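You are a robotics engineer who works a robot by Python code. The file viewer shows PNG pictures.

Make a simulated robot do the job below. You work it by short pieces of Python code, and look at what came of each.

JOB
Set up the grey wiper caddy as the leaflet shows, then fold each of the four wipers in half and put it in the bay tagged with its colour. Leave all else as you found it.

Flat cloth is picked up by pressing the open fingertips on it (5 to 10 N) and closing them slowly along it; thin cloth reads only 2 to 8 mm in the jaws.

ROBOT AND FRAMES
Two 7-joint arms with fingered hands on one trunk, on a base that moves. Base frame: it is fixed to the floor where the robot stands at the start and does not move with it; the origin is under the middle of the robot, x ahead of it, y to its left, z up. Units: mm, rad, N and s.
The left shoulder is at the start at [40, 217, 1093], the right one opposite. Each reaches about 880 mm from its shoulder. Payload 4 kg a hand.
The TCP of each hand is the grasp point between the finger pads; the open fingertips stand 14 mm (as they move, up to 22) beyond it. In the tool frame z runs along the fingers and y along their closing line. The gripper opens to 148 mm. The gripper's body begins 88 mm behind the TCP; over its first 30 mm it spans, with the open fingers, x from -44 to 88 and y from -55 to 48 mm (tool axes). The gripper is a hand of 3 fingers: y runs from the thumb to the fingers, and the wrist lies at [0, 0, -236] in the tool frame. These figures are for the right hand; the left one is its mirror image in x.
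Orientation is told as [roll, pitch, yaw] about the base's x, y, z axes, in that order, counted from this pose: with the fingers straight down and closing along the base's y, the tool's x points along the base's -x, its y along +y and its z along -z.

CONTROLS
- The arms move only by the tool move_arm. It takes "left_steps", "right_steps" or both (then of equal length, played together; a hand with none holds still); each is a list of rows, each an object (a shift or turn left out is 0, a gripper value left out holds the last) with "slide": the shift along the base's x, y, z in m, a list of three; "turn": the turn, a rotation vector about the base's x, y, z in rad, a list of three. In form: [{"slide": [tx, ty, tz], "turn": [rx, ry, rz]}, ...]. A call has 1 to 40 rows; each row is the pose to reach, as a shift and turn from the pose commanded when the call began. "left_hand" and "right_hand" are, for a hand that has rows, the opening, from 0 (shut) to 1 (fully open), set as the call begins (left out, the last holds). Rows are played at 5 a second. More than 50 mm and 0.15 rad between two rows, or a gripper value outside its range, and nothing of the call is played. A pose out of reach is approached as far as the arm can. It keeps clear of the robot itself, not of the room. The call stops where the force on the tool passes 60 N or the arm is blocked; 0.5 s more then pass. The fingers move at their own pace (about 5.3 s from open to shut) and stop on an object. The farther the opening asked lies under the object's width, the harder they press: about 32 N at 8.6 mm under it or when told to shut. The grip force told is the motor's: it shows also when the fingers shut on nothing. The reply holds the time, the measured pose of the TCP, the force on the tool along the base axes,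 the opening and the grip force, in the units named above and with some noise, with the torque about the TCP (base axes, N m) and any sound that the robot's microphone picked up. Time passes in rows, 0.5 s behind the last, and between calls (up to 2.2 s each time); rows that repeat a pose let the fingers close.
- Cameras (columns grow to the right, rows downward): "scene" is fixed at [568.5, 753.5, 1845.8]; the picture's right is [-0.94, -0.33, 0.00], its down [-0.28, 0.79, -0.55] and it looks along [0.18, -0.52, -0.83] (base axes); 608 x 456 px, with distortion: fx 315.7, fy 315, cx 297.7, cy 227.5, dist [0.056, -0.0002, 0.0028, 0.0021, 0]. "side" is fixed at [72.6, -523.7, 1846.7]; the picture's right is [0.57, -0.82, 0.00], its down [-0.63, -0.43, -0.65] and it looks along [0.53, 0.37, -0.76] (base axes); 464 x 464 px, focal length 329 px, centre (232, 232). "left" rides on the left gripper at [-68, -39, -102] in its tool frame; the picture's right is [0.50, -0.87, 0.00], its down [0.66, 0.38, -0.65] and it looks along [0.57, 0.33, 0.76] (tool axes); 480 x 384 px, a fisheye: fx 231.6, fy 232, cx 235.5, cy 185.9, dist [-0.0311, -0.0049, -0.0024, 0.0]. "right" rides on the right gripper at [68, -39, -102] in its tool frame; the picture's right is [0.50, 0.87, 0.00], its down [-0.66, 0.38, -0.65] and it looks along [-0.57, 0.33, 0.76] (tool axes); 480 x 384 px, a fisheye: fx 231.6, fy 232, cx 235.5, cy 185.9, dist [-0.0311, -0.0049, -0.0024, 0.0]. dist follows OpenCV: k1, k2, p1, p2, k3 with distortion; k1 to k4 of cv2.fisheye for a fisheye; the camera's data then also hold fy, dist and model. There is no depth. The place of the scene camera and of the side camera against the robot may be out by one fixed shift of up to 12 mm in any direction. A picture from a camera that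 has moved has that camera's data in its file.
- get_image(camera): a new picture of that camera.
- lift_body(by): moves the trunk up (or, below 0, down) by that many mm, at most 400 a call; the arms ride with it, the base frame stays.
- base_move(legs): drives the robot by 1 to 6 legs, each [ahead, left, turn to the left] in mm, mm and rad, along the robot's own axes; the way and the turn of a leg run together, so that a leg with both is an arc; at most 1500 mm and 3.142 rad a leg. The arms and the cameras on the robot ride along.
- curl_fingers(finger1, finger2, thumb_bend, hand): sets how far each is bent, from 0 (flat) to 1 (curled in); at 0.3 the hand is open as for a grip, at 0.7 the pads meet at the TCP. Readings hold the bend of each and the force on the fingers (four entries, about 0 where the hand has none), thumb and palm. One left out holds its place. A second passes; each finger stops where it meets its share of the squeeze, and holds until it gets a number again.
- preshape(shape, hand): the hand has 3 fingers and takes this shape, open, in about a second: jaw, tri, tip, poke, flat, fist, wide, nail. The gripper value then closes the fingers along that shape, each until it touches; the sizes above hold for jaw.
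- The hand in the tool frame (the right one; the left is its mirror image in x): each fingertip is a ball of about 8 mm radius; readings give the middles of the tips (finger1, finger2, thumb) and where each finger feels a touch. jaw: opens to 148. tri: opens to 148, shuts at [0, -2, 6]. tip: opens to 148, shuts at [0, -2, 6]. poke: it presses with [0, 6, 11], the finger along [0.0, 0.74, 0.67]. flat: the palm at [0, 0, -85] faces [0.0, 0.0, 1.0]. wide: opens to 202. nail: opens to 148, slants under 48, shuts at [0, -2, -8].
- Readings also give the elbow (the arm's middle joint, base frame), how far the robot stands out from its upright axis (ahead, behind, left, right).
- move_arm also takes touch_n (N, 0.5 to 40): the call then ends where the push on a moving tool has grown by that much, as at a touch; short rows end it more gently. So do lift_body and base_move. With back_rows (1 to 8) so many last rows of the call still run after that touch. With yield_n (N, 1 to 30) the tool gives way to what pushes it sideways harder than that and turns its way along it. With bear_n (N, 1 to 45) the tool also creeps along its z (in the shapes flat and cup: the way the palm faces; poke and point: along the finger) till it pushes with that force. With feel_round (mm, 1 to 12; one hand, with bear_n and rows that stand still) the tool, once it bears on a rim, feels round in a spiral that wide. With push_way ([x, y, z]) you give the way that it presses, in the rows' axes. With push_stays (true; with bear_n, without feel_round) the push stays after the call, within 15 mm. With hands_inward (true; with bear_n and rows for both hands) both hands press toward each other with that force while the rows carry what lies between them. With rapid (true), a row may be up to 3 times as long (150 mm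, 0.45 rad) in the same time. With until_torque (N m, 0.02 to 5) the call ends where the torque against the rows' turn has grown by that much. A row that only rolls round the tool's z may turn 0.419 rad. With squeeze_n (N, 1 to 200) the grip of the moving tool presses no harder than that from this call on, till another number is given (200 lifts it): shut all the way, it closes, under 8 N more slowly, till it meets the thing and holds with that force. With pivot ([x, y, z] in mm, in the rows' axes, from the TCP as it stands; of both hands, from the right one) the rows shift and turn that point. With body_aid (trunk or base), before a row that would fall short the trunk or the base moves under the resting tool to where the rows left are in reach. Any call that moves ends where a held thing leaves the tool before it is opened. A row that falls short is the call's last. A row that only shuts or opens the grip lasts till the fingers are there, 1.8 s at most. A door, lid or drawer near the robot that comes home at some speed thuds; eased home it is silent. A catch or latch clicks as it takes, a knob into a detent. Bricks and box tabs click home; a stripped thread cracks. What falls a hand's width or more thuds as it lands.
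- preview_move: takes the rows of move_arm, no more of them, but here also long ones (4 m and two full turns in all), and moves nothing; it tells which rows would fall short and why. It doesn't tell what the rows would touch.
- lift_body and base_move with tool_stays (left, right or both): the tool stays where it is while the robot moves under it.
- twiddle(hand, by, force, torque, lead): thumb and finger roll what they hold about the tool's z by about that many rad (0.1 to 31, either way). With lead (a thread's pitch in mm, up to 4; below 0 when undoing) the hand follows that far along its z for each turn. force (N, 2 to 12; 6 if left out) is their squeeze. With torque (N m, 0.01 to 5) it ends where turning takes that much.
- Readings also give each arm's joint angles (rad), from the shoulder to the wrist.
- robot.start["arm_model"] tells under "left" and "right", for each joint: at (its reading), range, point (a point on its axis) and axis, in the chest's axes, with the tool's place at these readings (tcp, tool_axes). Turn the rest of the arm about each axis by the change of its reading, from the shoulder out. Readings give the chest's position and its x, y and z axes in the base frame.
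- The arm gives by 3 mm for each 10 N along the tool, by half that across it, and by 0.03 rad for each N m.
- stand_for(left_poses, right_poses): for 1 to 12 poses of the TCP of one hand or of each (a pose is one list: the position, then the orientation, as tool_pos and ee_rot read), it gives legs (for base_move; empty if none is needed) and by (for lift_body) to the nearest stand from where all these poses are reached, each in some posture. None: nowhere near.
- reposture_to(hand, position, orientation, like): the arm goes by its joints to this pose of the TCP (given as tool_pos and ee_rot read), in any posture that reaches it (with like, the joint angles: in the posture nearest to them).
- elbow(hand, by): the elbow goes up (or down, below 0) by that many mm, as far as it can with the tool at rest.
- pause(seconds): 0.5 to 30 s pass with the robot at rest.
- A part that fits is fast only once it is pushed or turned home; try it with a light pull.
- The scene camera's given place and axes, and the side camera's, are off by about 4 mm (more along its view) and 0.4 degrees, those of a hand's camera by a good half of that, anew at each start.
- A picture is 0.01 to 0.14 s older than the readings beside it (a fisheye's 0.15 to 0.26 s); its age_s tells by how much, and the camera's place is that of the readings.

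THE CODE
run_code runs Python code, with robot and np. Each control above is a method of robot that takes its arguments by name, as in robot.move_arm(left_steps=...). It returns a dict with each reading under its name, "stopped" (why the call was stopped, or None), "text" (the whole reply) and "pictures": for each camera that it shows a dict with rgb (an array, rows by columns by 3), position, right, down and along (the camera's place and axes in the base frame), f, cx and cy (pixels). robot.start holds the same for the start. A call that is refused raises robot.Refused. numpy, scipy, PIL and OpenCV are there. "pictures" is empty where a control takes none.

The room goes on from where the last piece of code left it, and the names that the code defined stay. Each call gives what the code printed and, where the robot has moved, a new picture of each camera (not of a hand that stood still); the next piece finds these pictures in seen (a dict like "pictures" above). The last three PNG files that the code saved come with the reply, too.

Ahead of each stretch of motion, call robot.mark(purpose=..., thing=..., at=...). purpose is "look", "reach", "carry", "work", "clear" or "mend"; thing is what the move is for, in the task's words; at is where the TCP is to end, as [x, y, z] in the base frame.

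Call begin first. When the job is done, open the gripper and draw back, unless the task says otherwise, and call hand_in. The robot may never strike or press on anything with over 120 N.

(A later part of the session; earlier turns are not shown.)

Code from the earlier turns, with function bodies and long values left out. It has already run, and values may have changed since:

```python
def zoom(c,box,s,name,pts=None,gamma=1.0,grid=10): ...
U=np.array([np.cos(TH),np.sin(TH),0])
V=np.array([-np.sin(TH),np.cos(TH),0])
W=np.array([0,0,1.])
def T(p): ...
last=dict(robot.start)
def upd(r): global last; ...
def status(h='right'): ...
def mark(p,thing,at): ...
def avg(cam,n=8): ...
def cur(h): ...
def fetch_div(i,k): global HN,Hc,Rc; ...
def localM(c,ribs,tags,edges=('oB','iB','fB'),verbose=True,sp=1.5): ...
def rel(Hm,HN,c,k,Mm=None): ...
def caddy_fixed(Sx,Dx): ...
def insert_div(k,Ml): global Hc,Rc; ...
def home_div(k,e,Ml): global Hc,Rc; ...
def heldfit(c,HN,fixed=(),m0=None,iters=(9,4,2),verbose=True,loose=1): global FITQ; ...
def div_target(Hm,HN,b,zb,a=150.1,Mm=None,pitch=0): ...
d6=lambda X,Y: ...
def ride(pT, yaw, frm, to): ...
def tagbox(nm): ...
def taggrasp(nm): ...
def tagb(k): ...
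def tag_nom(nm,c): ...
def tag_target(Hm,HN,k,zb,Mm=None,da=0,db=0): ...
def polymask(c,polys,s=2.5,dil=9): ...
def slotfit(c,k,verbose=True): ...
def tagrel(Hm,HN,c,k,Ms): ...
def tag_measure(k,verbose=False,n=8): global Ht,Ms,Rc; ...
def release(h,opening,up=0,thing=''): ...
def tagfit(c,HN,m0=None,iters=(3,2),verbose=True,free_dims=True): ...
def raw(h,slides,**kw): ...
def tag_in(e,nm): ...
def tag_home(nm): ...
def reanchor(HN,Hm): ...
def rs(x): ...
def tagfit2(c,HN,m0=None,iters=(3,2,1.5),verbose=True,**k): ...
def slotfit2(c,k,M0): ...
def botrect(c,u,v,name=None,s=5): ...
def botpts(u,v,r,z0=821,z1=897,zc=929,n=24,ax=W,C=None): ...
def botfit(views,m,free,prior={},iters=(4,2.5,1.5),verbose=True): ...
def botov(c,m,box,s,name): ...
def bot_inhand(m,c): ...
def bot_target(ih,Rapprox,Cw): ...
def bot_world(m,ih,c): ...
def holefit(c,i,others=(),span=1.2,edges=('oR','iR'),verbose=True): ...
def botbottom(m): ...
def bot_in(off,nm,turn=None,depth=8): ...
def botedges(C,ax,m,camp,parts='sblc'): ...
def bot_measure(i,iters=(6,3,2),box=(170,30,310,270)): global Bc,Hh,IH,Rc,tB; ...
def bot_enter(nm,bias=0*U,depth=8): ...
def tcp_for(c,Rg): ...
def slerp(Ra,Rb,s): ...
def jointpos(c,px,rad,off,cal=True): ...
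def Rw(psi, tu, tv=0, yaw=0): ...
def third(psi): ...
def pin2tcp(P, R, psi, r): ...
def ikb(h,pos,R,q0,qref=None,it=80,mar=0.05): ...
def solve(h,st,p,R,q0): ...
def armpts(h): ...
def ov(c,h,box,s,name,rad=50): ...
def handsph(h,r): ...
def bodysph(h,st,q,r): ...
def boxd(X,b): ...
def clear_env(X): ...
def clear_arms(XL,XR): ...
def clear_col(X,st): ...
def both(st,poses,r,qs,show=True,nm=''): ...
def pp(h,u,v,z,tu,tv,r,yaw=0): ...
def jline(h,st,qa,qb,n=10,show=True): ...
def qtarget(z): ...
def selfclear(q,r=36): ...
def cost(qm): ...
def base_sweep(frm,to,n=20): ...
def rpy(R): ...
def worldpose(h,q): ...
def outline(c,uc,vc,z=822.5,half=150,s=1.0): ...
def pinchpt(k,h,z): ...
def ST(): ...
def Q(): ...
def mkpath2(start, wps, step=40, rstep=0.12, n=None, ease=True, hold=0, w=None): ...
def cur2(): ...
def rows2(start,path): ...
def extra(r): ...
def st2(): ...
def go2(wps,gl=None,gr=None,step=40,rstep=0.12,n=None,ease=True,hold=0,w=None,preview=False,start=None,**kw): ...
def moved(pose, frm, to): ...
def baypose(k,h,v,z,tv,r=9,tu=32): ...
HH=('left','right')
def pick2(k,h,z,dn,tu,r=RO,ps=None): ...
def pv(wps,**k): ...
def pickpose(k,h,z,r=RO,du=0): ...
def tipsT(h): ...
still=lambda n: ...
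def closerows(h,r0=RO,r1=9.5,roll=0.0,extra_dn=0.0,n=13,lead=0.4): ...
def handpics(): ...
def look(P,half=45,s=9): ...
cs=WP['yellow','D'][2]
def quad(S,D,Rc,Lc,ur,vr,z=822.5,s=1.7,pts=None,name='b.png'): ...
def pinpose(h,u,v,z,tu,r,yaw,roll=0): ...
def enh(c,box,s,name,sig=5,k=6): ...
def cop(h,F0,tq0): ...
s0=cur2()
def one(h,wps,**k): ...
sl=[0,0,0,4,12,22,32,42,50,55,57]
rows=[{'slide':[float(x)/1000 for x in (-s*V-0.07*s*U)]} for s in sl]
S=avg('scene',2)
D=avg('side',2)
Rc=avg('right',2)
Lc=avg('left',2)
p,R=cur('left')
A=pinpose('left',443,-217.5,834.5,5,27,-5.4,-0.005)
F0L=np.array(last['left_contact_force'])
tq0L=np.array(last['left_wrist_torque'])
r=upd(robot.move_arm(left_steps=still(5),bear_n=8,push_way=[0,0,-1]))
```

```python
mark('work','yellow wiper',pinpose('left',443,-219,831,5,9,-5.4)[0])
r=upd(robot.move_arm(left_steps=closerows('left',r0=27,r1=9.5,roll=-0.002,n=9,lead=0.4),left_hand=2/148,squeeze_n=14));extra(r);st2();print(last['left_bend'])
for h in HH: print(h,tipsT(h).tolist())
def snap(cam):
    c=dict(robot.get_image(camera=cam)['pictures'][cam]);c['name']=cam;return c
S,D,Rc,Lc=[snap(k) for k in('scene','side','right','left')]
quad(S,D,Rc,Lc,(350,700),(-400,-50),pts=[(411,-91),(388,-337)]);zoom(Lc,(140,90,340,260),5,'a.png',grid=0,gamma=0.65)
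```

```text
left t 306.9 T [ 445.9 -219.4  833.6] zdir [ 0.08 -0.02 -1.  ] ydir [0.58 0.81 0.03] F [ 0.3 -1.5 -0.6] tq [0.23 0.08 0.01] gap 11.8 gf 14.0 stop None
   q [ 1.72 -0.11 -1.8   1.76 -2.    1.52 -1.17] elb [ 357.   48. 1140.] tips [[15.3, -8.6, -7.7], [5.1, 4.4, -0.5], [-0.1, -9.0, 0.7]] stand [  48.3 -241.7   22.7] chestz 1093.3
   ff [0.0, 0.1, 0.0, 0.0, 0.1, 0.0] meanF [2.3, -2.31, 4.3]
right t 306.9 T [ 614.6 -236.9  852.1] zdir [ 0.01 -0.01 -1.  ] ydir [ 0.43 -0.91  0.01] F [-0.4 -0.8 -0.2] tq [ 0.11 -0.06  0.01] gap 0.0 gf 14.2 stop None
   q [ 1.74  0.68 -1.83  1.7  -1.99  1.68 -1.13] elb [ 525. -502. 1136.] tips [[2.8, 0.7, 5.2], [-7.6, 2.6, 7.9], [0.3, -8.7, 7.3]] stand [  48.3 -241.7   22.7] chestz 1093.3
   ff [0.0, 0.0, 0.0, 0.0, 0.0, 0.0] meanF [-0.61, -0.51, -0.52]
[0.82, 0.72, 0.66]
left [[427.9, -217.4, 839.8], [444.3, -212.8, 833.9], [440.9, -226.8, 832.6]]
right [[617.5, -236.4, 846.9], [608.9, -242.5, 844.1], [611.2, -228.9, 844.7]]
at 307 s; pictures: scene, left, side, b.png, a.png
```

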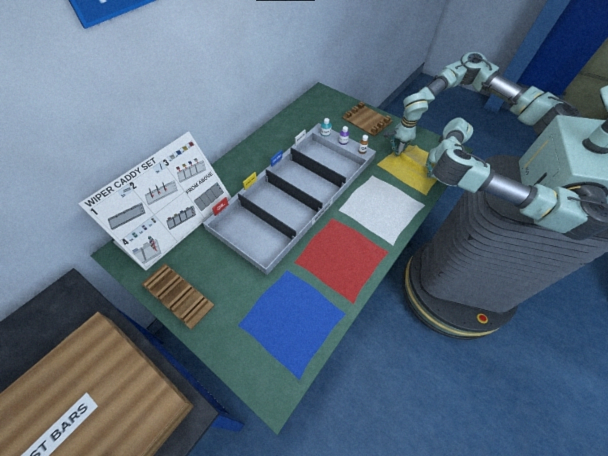

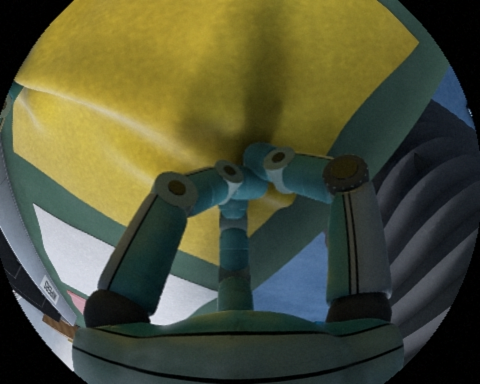

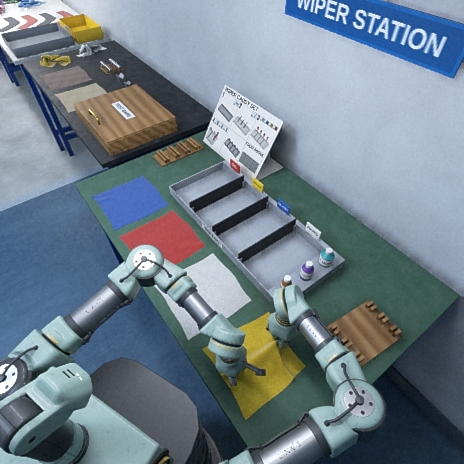

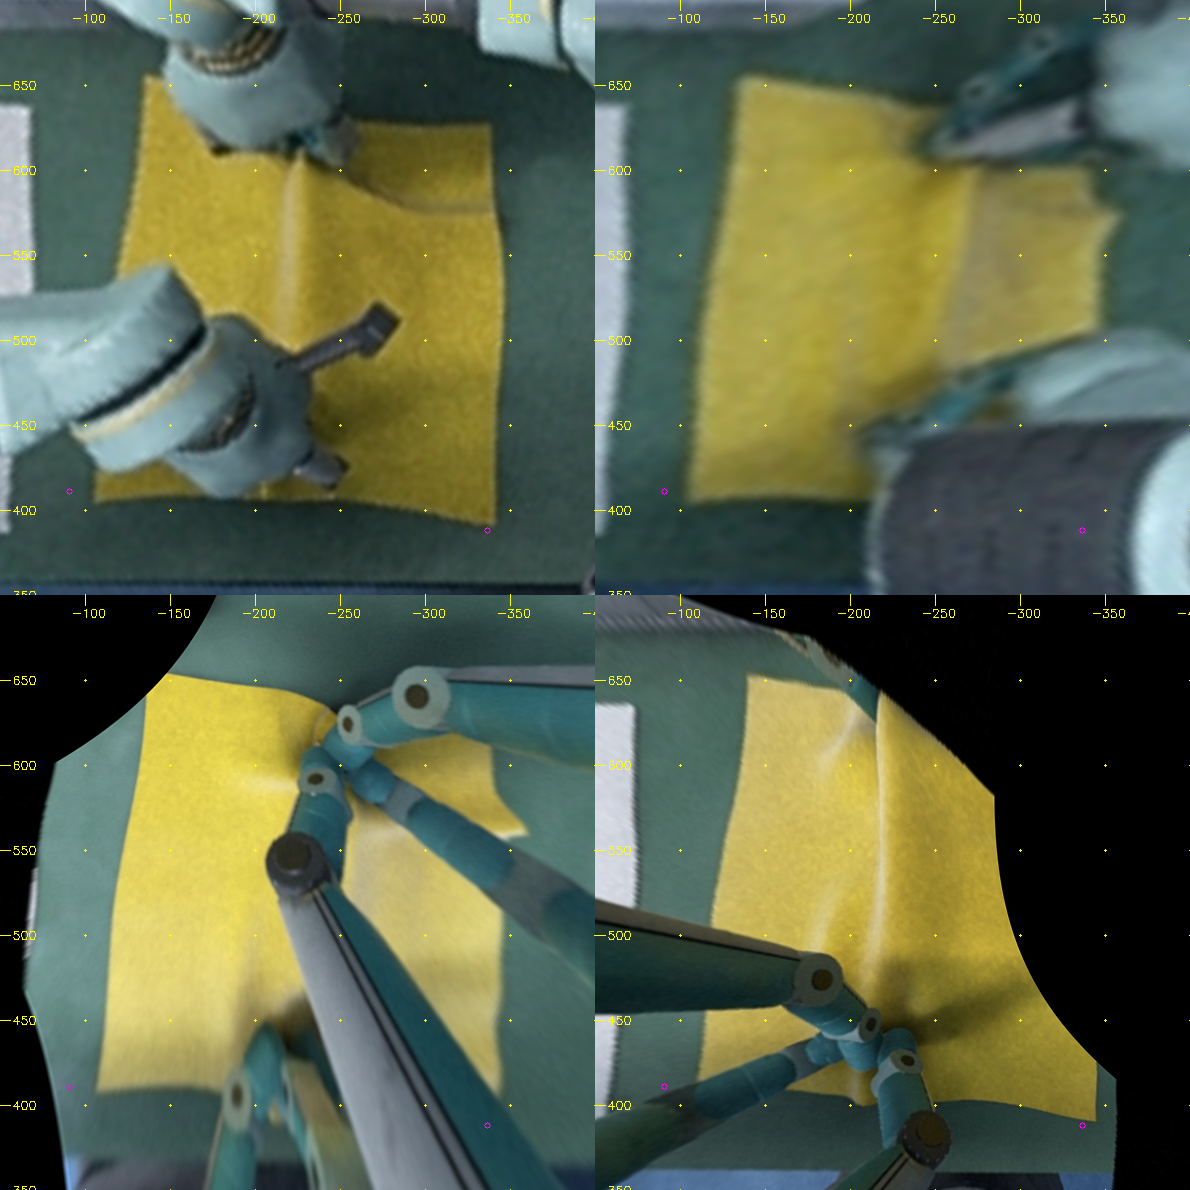

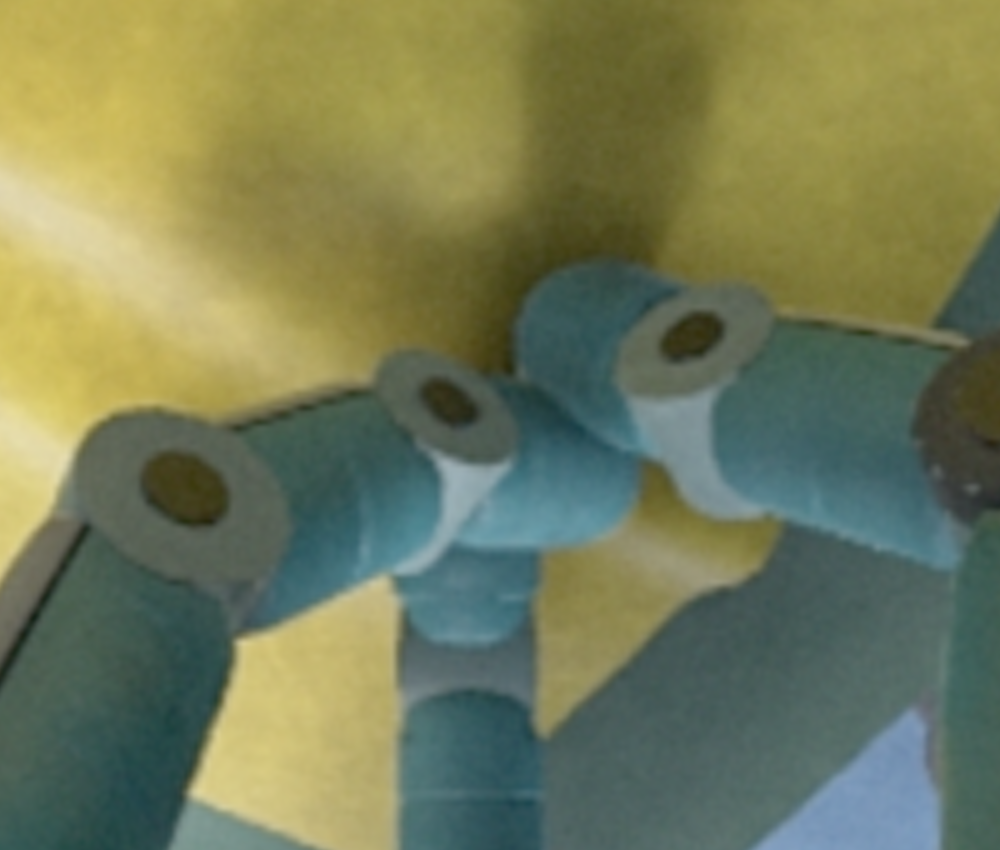

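```python
mark('work','yellow wiper',cur('left')[0]+16*W)
r=upd(robot.move_arm(left_steps=[{'slide':[0,0,z/1000]} for z in (4,9,14,17,17,17)]));extra(r);status('left');print(last['left_bend'])
S,D,Rc,Lc=[snap(k) for k in('scene','side','right','left')]
zoom(Lc,(100,60,400,280),4,'a.png',grid=0,gamma=0.65);zoom(Rc,(0,160,180,310),6,'b.png',grid=0)
```

```text
['stopped in row 2 (left hand): the held thing left the tool; the commanded pose is now the measured one']
left t 307.6 T [ 446.5 -219.4  838.2] zdir [ 0.08 -0.02 -1.  ] ydir [0.58 0.81 0.04] F [ 0.1 -0.8 -0.5] tq [ 0.15  0.06 -0.01] gap 0.0 gf 0.1 stop stopped in row 2 (left hand): the held thing left the tool; the commanded pose is now the measured one
   q [ 1.73 -0.11 -1.79  1.76 -2.    1.52 -1.17] elb [ 356.   49. 1143.] tips [[12.9, -4.6, -2.9], [9.2, 7.8, 6.3], [0.1, -5.1, 7.5]] stand [  48.3 -241.8   22.7] chestz 1093.4
[0.79, 0.68, 0.77]
at 308 s; pictures: scene, left, side, a.png, b.png
```

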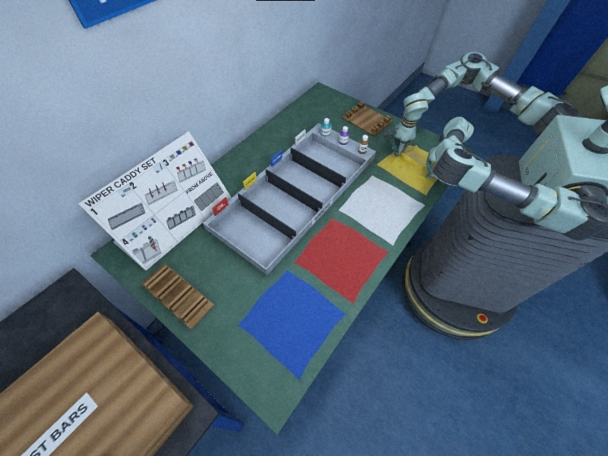

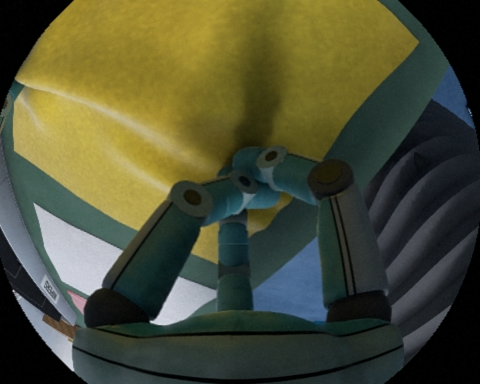

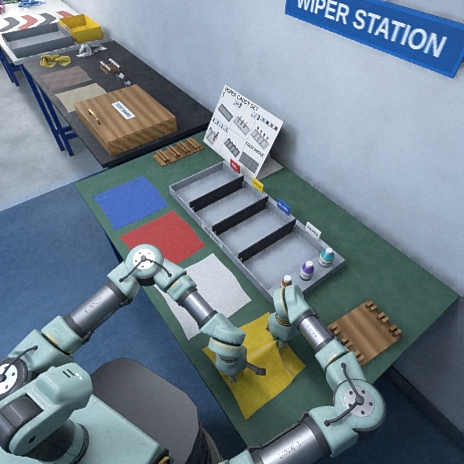

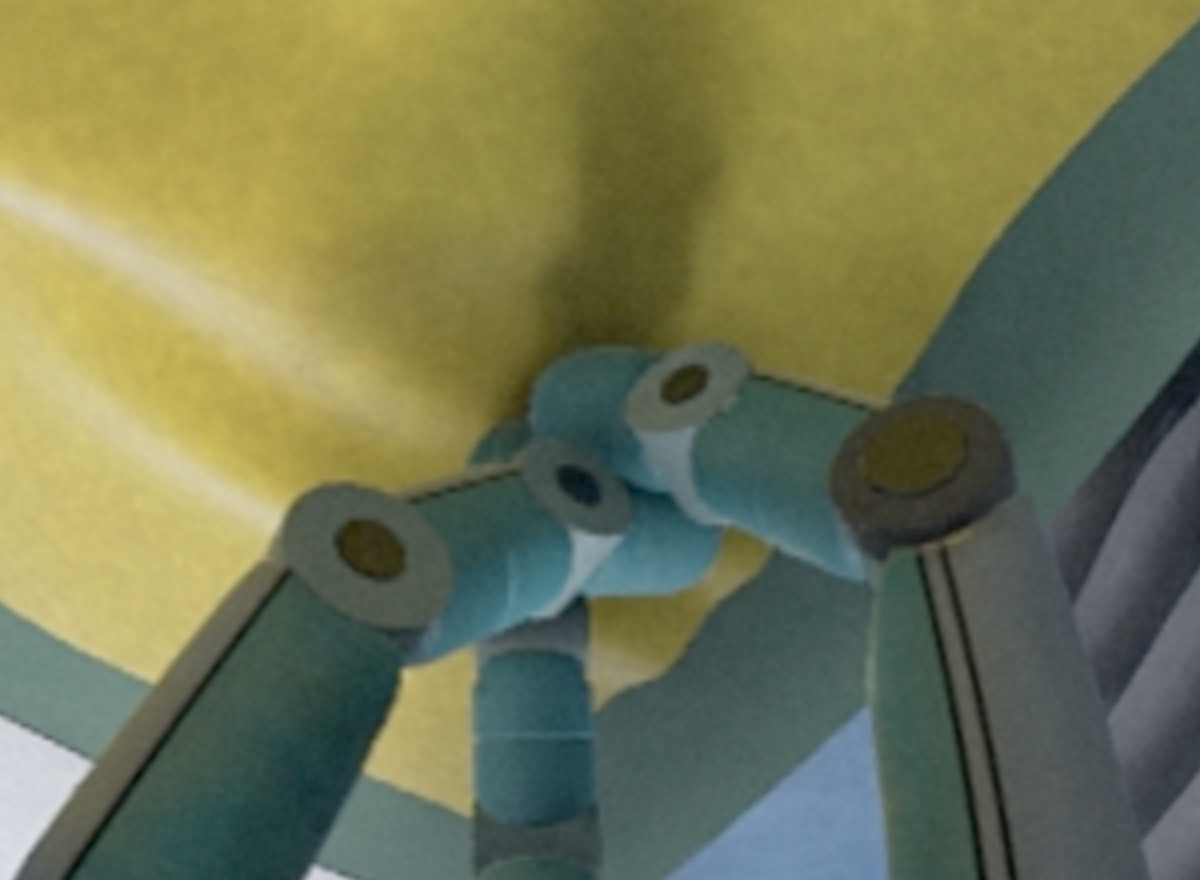

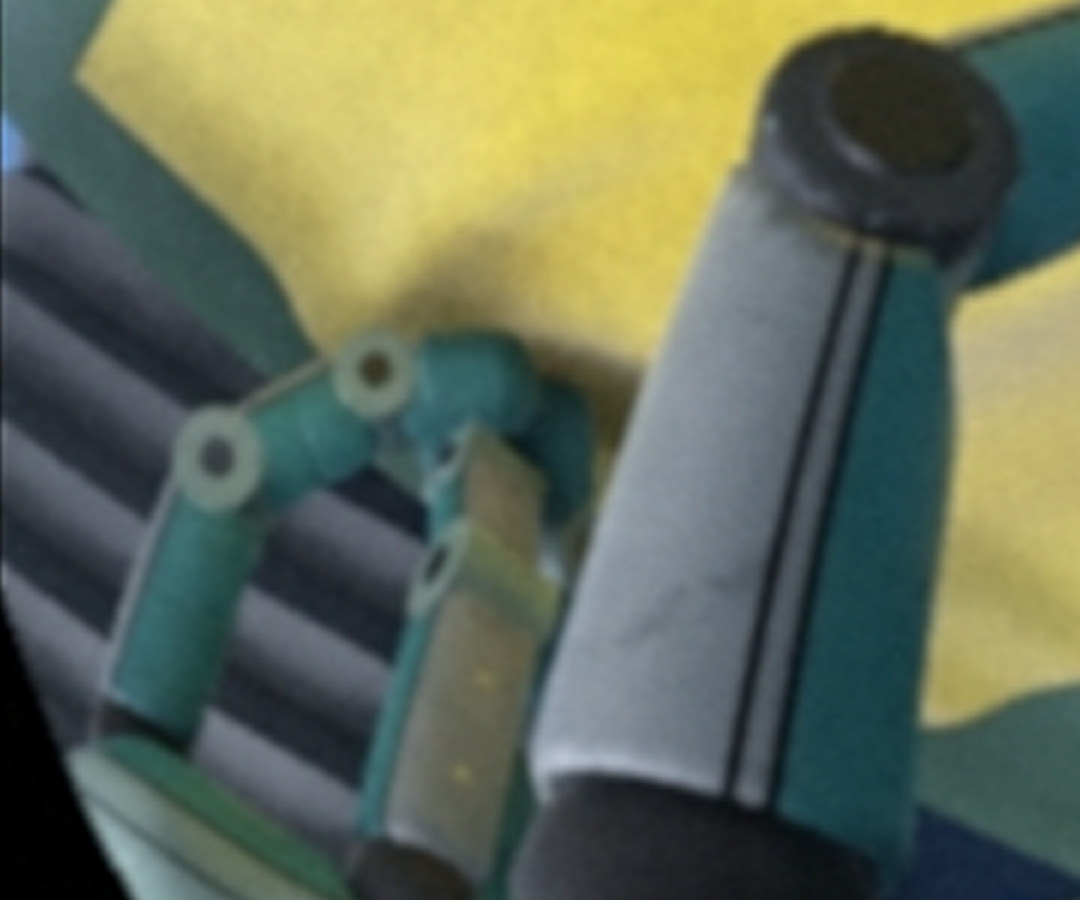

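```python
A=pinpose('left',443,-224,835,5,31,-4,-0.006)
p,R=cur('left')
mark('mend','yellow wiper',A[0])
r=upd(robot.move_arm(**one('left',[(p+6*W,R),(A[0]+4*W,A[1]),A],n=7,hold=1),left_hand=46/148,squeeze_n=30));status('left');print(tipsT('left').tolist(),last['left_bend'])
F0L=np.array(last['left_contact_force']);tq0L=np.array(last['left_wrist_torque'])
S,D,Rc,Lc=[avg(k,2) for k in('scene','side','right','left')]
quad(S,D,Rc,Lc,(350,700),(-400,-50),pts=[t[:2] for t in tipsT('left')]);zoom(Lc,(100,60,400,280),4,'a.png',grid=0,gamma=0.65)
```

```text
left t 309.4 T [ 458.1 -225.1  842.4] zdir [ 0.08 -0.01 -1.  ] ydir [0.56 0.83 0.03] F [-0.3 -0.9 -0.6] tq [ 0.16 -0.04  0.01] gap 46.2 gf 0.0 stop None
   q [ 1.73 -0.13 -1.79  1.7  -1.97  1.53 -1.19] elb [ 358.   40. 1145.] tips [[-27.2, 16.4, 6.0], [26.6, 16.2, 6.5], [-0.2, -31.2, 5.9]] stand [  48.3 -241.8   22.7] chestz 1093.3
[[490.2, -226.8, 839.1], [445.7, -196.9, 834.5], [441.4, -251.2, 835.5]] [0.58, 0.57, 0.57]
at 309 s; pictures: scene, left, side, b.png, a.png
```

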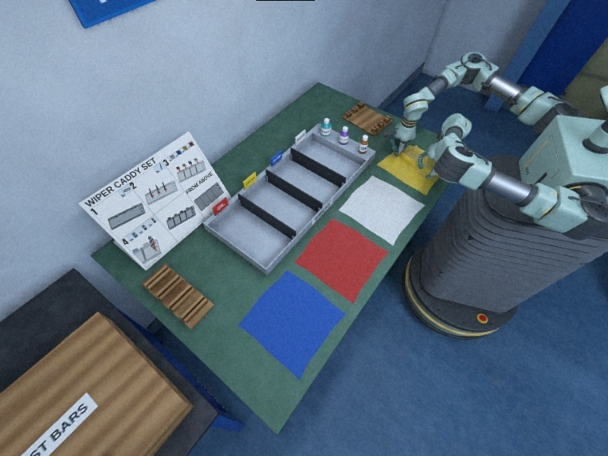

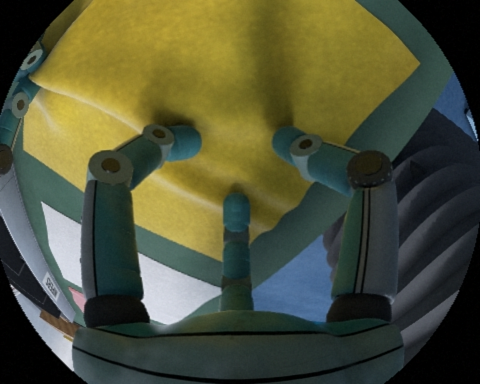

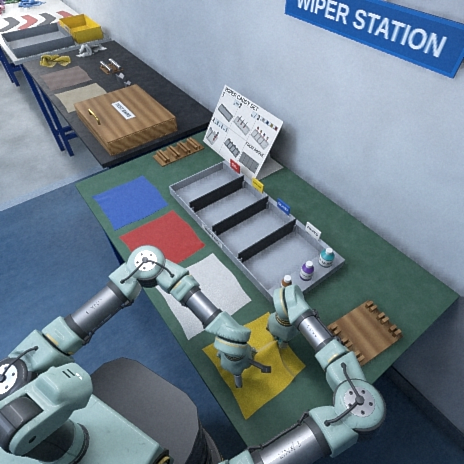

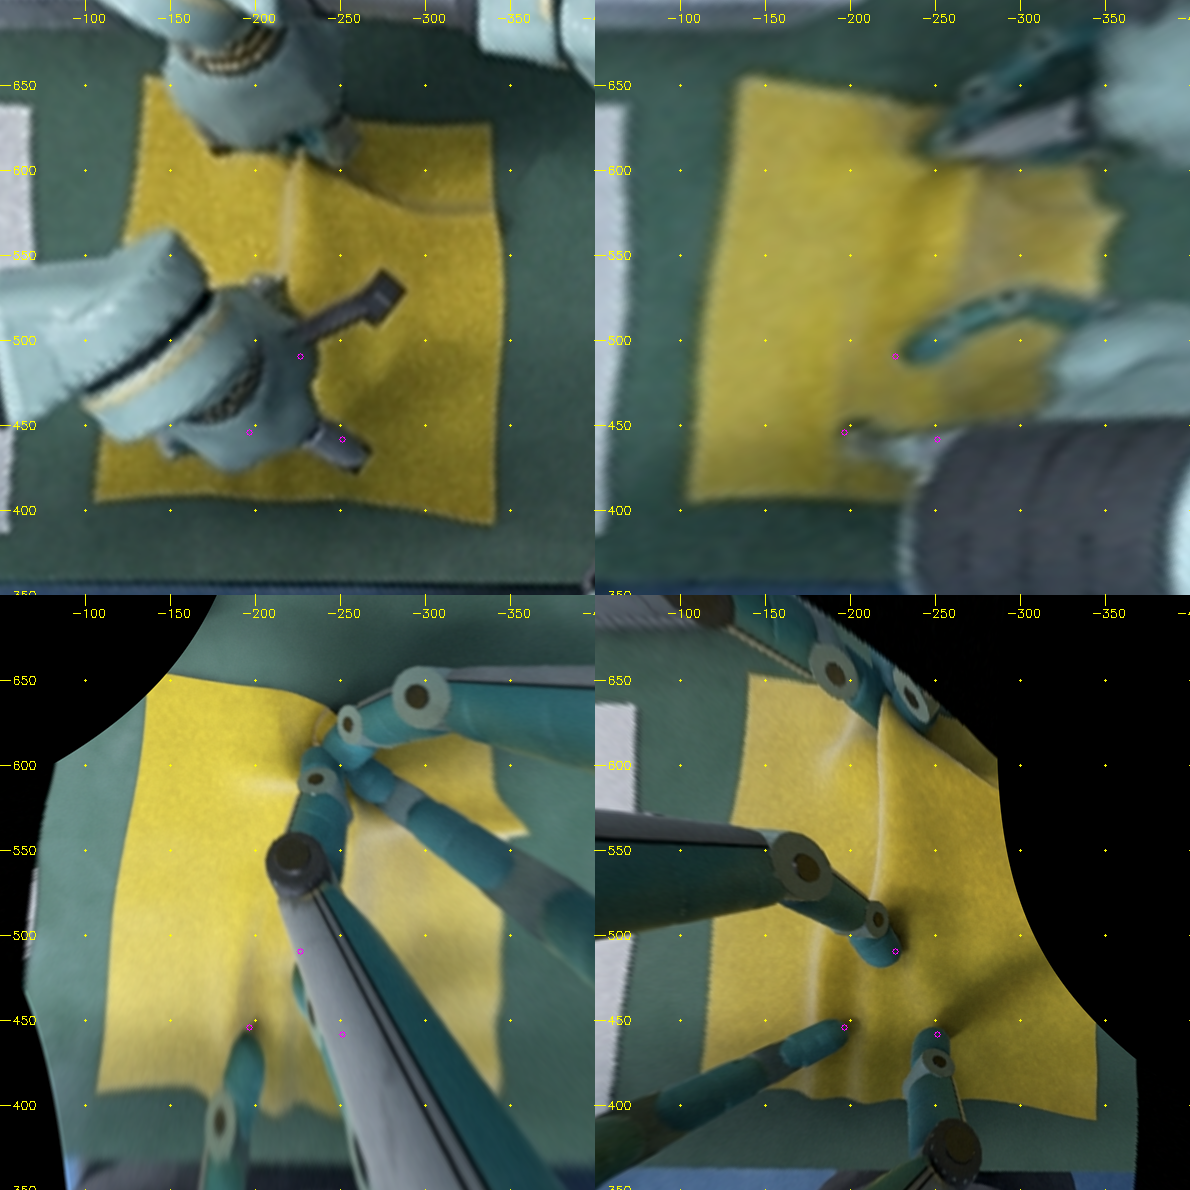

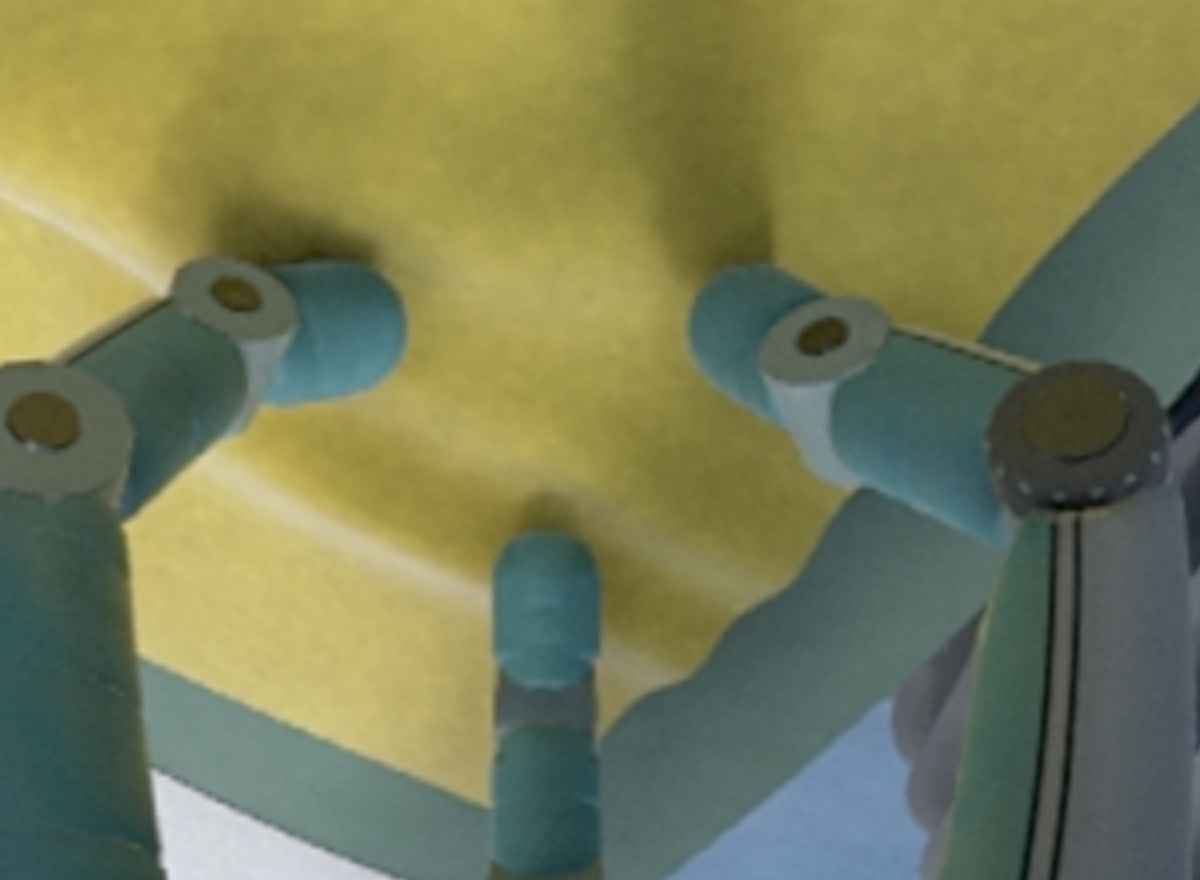

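```python
r=upd(robot.move_arm(left_steps=still(5),bear_n=5,push_way=[0,0,-1]));status('left');print(last['left_finger forces'],cop('left',F0L,tq0L),tipsT('left').tolist())
```

```text
left t 310.8 T [ 457.5 -224.8  837.9] zdir [ 0.08 -0.01 -1.  ] ydir [0.56 0.83 0.04] F [-1.1 -0.4  6.6] tq [0.25 0.07 0.04] gap 47.0 gf 0.0 stop None
   q [ 1.72 -0.14 -1.8   1.7  -1.98  1.53 -1.19] elb [ 358.   39. 1142.] tips [[-27.2, 16.4, 6.0], [26.6, 16.2, 6.5], [-0.2, -31.2, 5.9]] stand [  48.3 -241.8   22.7] chestz 1093.4
[0.0, 0.3, 0.0, 0.0, 0.1, 0.1] (array([-15.8,  12.3]), np.float64(7.2)) [[489.6, -226.5, 834.5], [445.1, -196.6, 830.0], [440.7, -250.9, 830.9]]
at 311 s; pictures: scene, left, side
```

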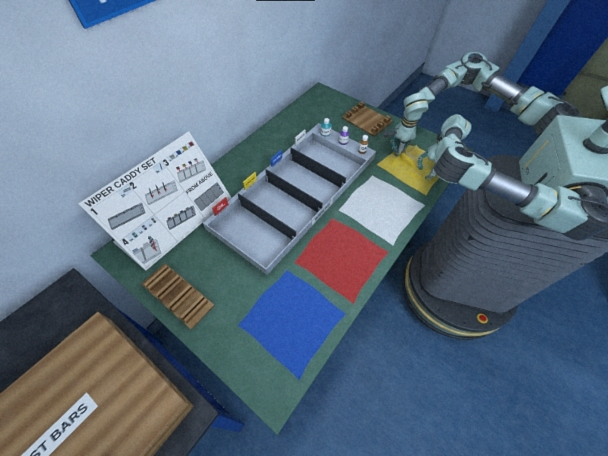

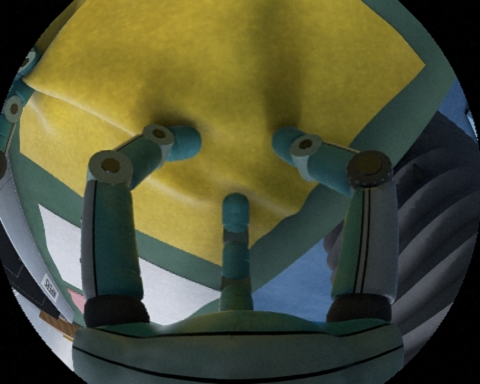

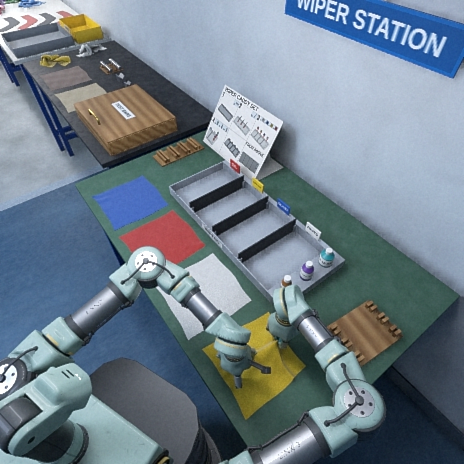

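```python
mark('work','yellow wiper',cur('left')[0])
r=upd(robot.curl_fingers(finger2=0.64,thumb_bend=0.64,hand='left'));extra(r);status('left');print(last['left_bend'],last['left_finger forces'],cop('left',F0L,tq0L),tipsT('left').tolist())
S,D,Rc,Lc=[snap(k) for k in('scene','side','right','left')]
quad(S,D,Rc,Lc,(350,700),(-400,-50),pts=[(406,-106),(393,-341)]);zoom(Lc,(100,60,400,280),4,'a.png',grid=0,gamma=0.65)
```

```text
left t 312.2 T [ 456.9 -224.8  837. ] zdir [ 0.08 -0.01 -1.  ] ydir [0.56 0.83 0.04] F [-3.2  2.3  8.9] tq [ 0.32  0.18 -0.02] gap 28.1 gf 0.2 stop None
   q [ 1.72 -0.14 -1.8   1.7  -1.98  1.53 -1.19] elb [ 358.   39. 1142.] tips [[-27.2, 16.4, 6.0], [11.1, 8.8, 6.2], [0.3, -19.4, 4.6]] stand [  48.4 -241.8   22.7] chestz 1093.3
[0.58, 0.67, 0.64] [0.0, 0.6, 0.1, 0.0, 0.0, 0.0] (array([-23.3,  16.7]), np.float64(9.5)) [[489.0, -226.5, 833.6], [453.2, -211.4, 830.3], [446.2, -240.8, 831.7]]
at 312 s; pictures: scene, left, side, b.png, a.png
```

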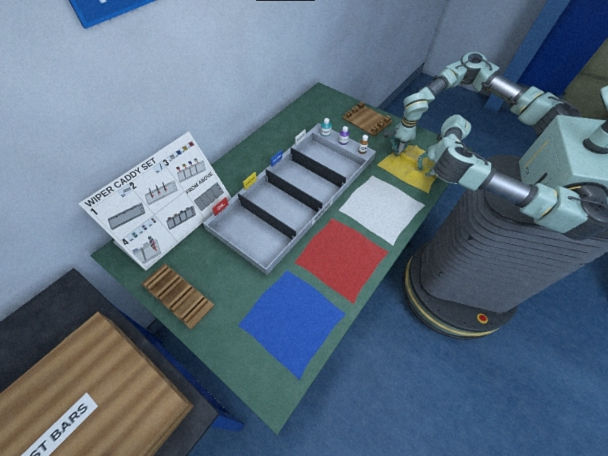

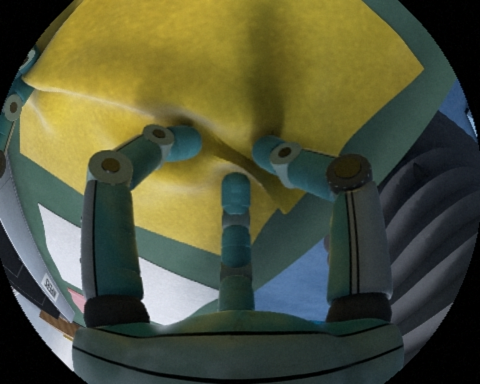

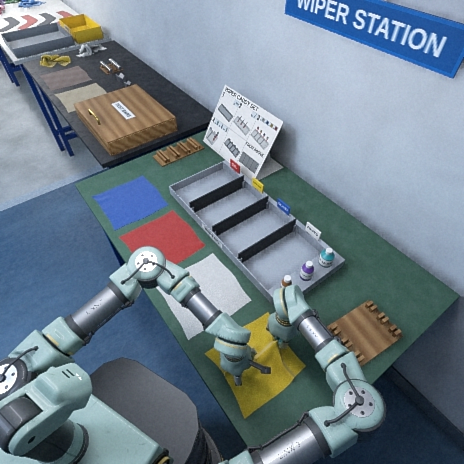

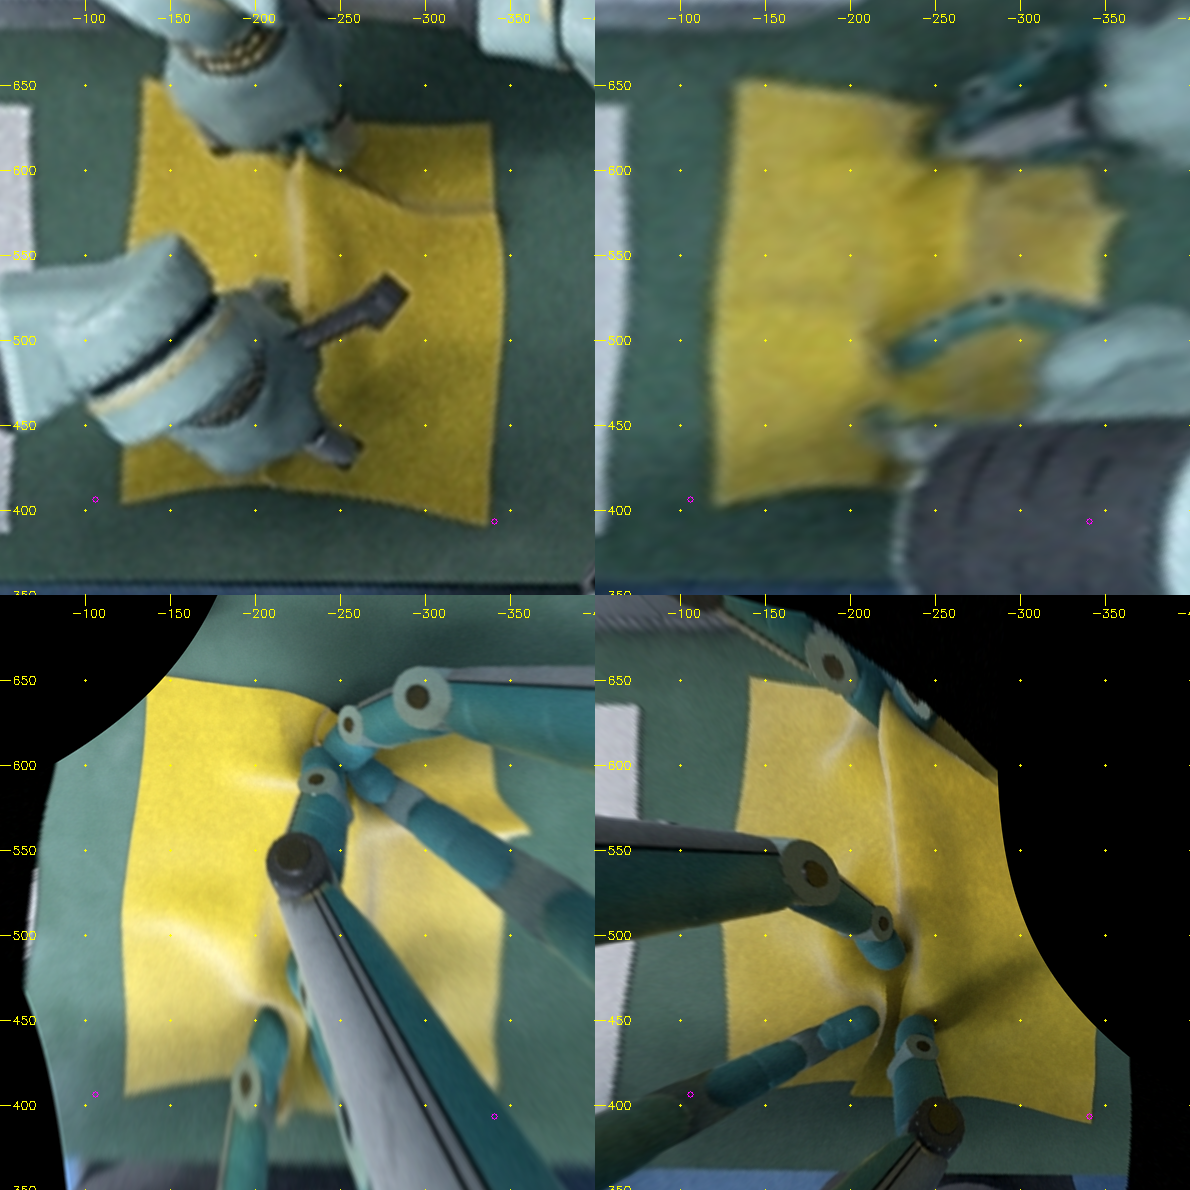

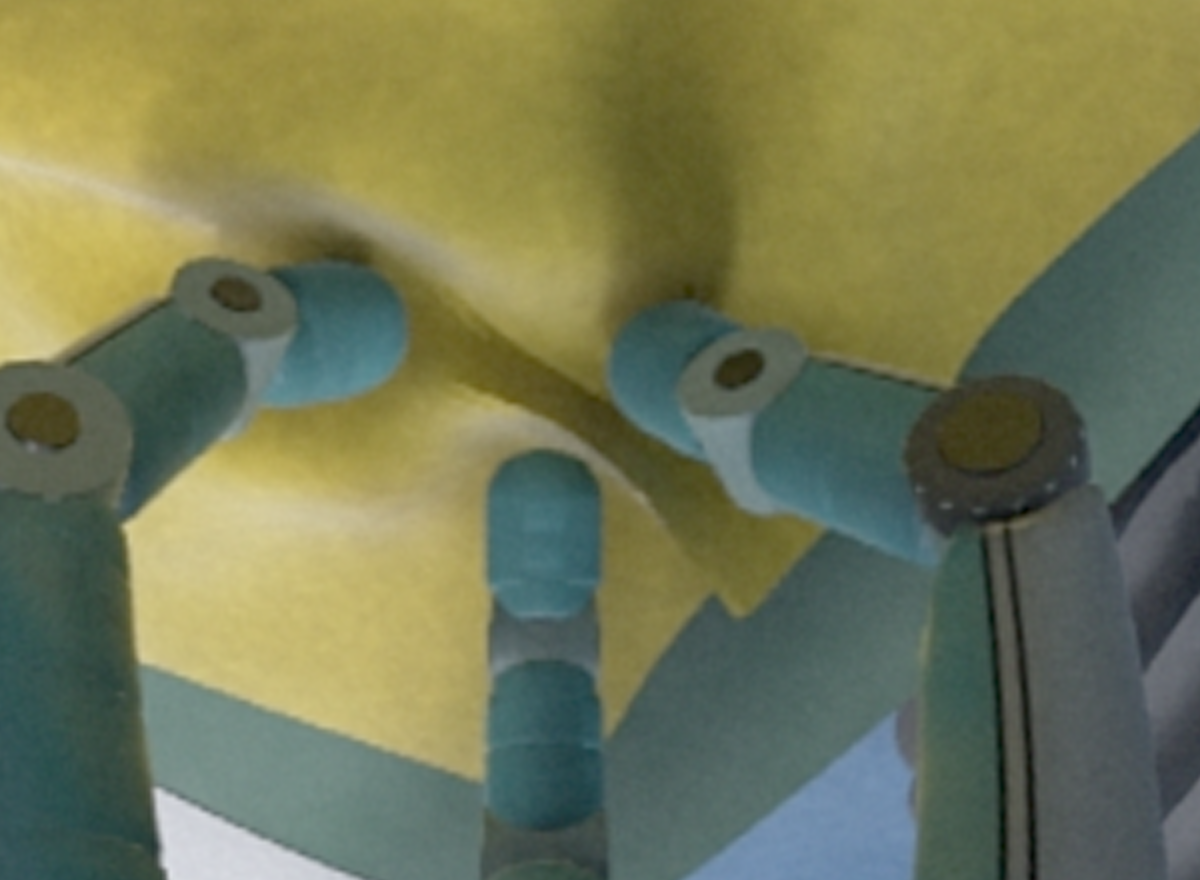

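```python
r=upd(robot.curl_fingers(finger2=0.69,thumb_bend=0.71,hand='left'));extra(r);status('left');print(last['left_bend'],last['left_finger forces'],cop('left',F0L,tq0L),tipsT('left').tolist())
S,D,Rc,Lc=[snap(k) for k in('scene','side','right','left')]
quad(S,D,Rc,Lc,(350,700),(-400,-50),pts=[(406,-106),(393,-341)]);zoom(Lc,(100,60,400,280),4,'a.png',grid=0,gamma=0.65)
```

```text
left t 313.3 T [ 456.6 -226.5  837.7] zdir [ 0.08 -0.02 -1.  ] ydir [0.56 0.83 0.03] F [-0.8 -3.6  4.7] tq [0.03 0.27 0.  ] gap 21.1 gf 0.0 stop None
   q [ 1.72 -0.13 -1.79  1.7  -1.98  1.52 -1.19] elb [ 358.   40. 1141.] tips [[-27.2, 16.4, 6.0], [8.7, 6.2, 5.3], [-0.5, -9.0, 6.2]] stand [  48.3 -241.9   22.7] chestz 1093.4
[0.58, 0.69, 0.7] [0.0, 0.0, 0.0, 0.1, 0.0, 0.0] (array([-59.1, -25.6]), np.float64(5.3)) [[488.7, -228.3, 834.3], [453.4, -216.6, 831.9], [452.5, -234.3, 831.2]]
at 313 s; pictures: scene, left, side, b.png, a.png
```

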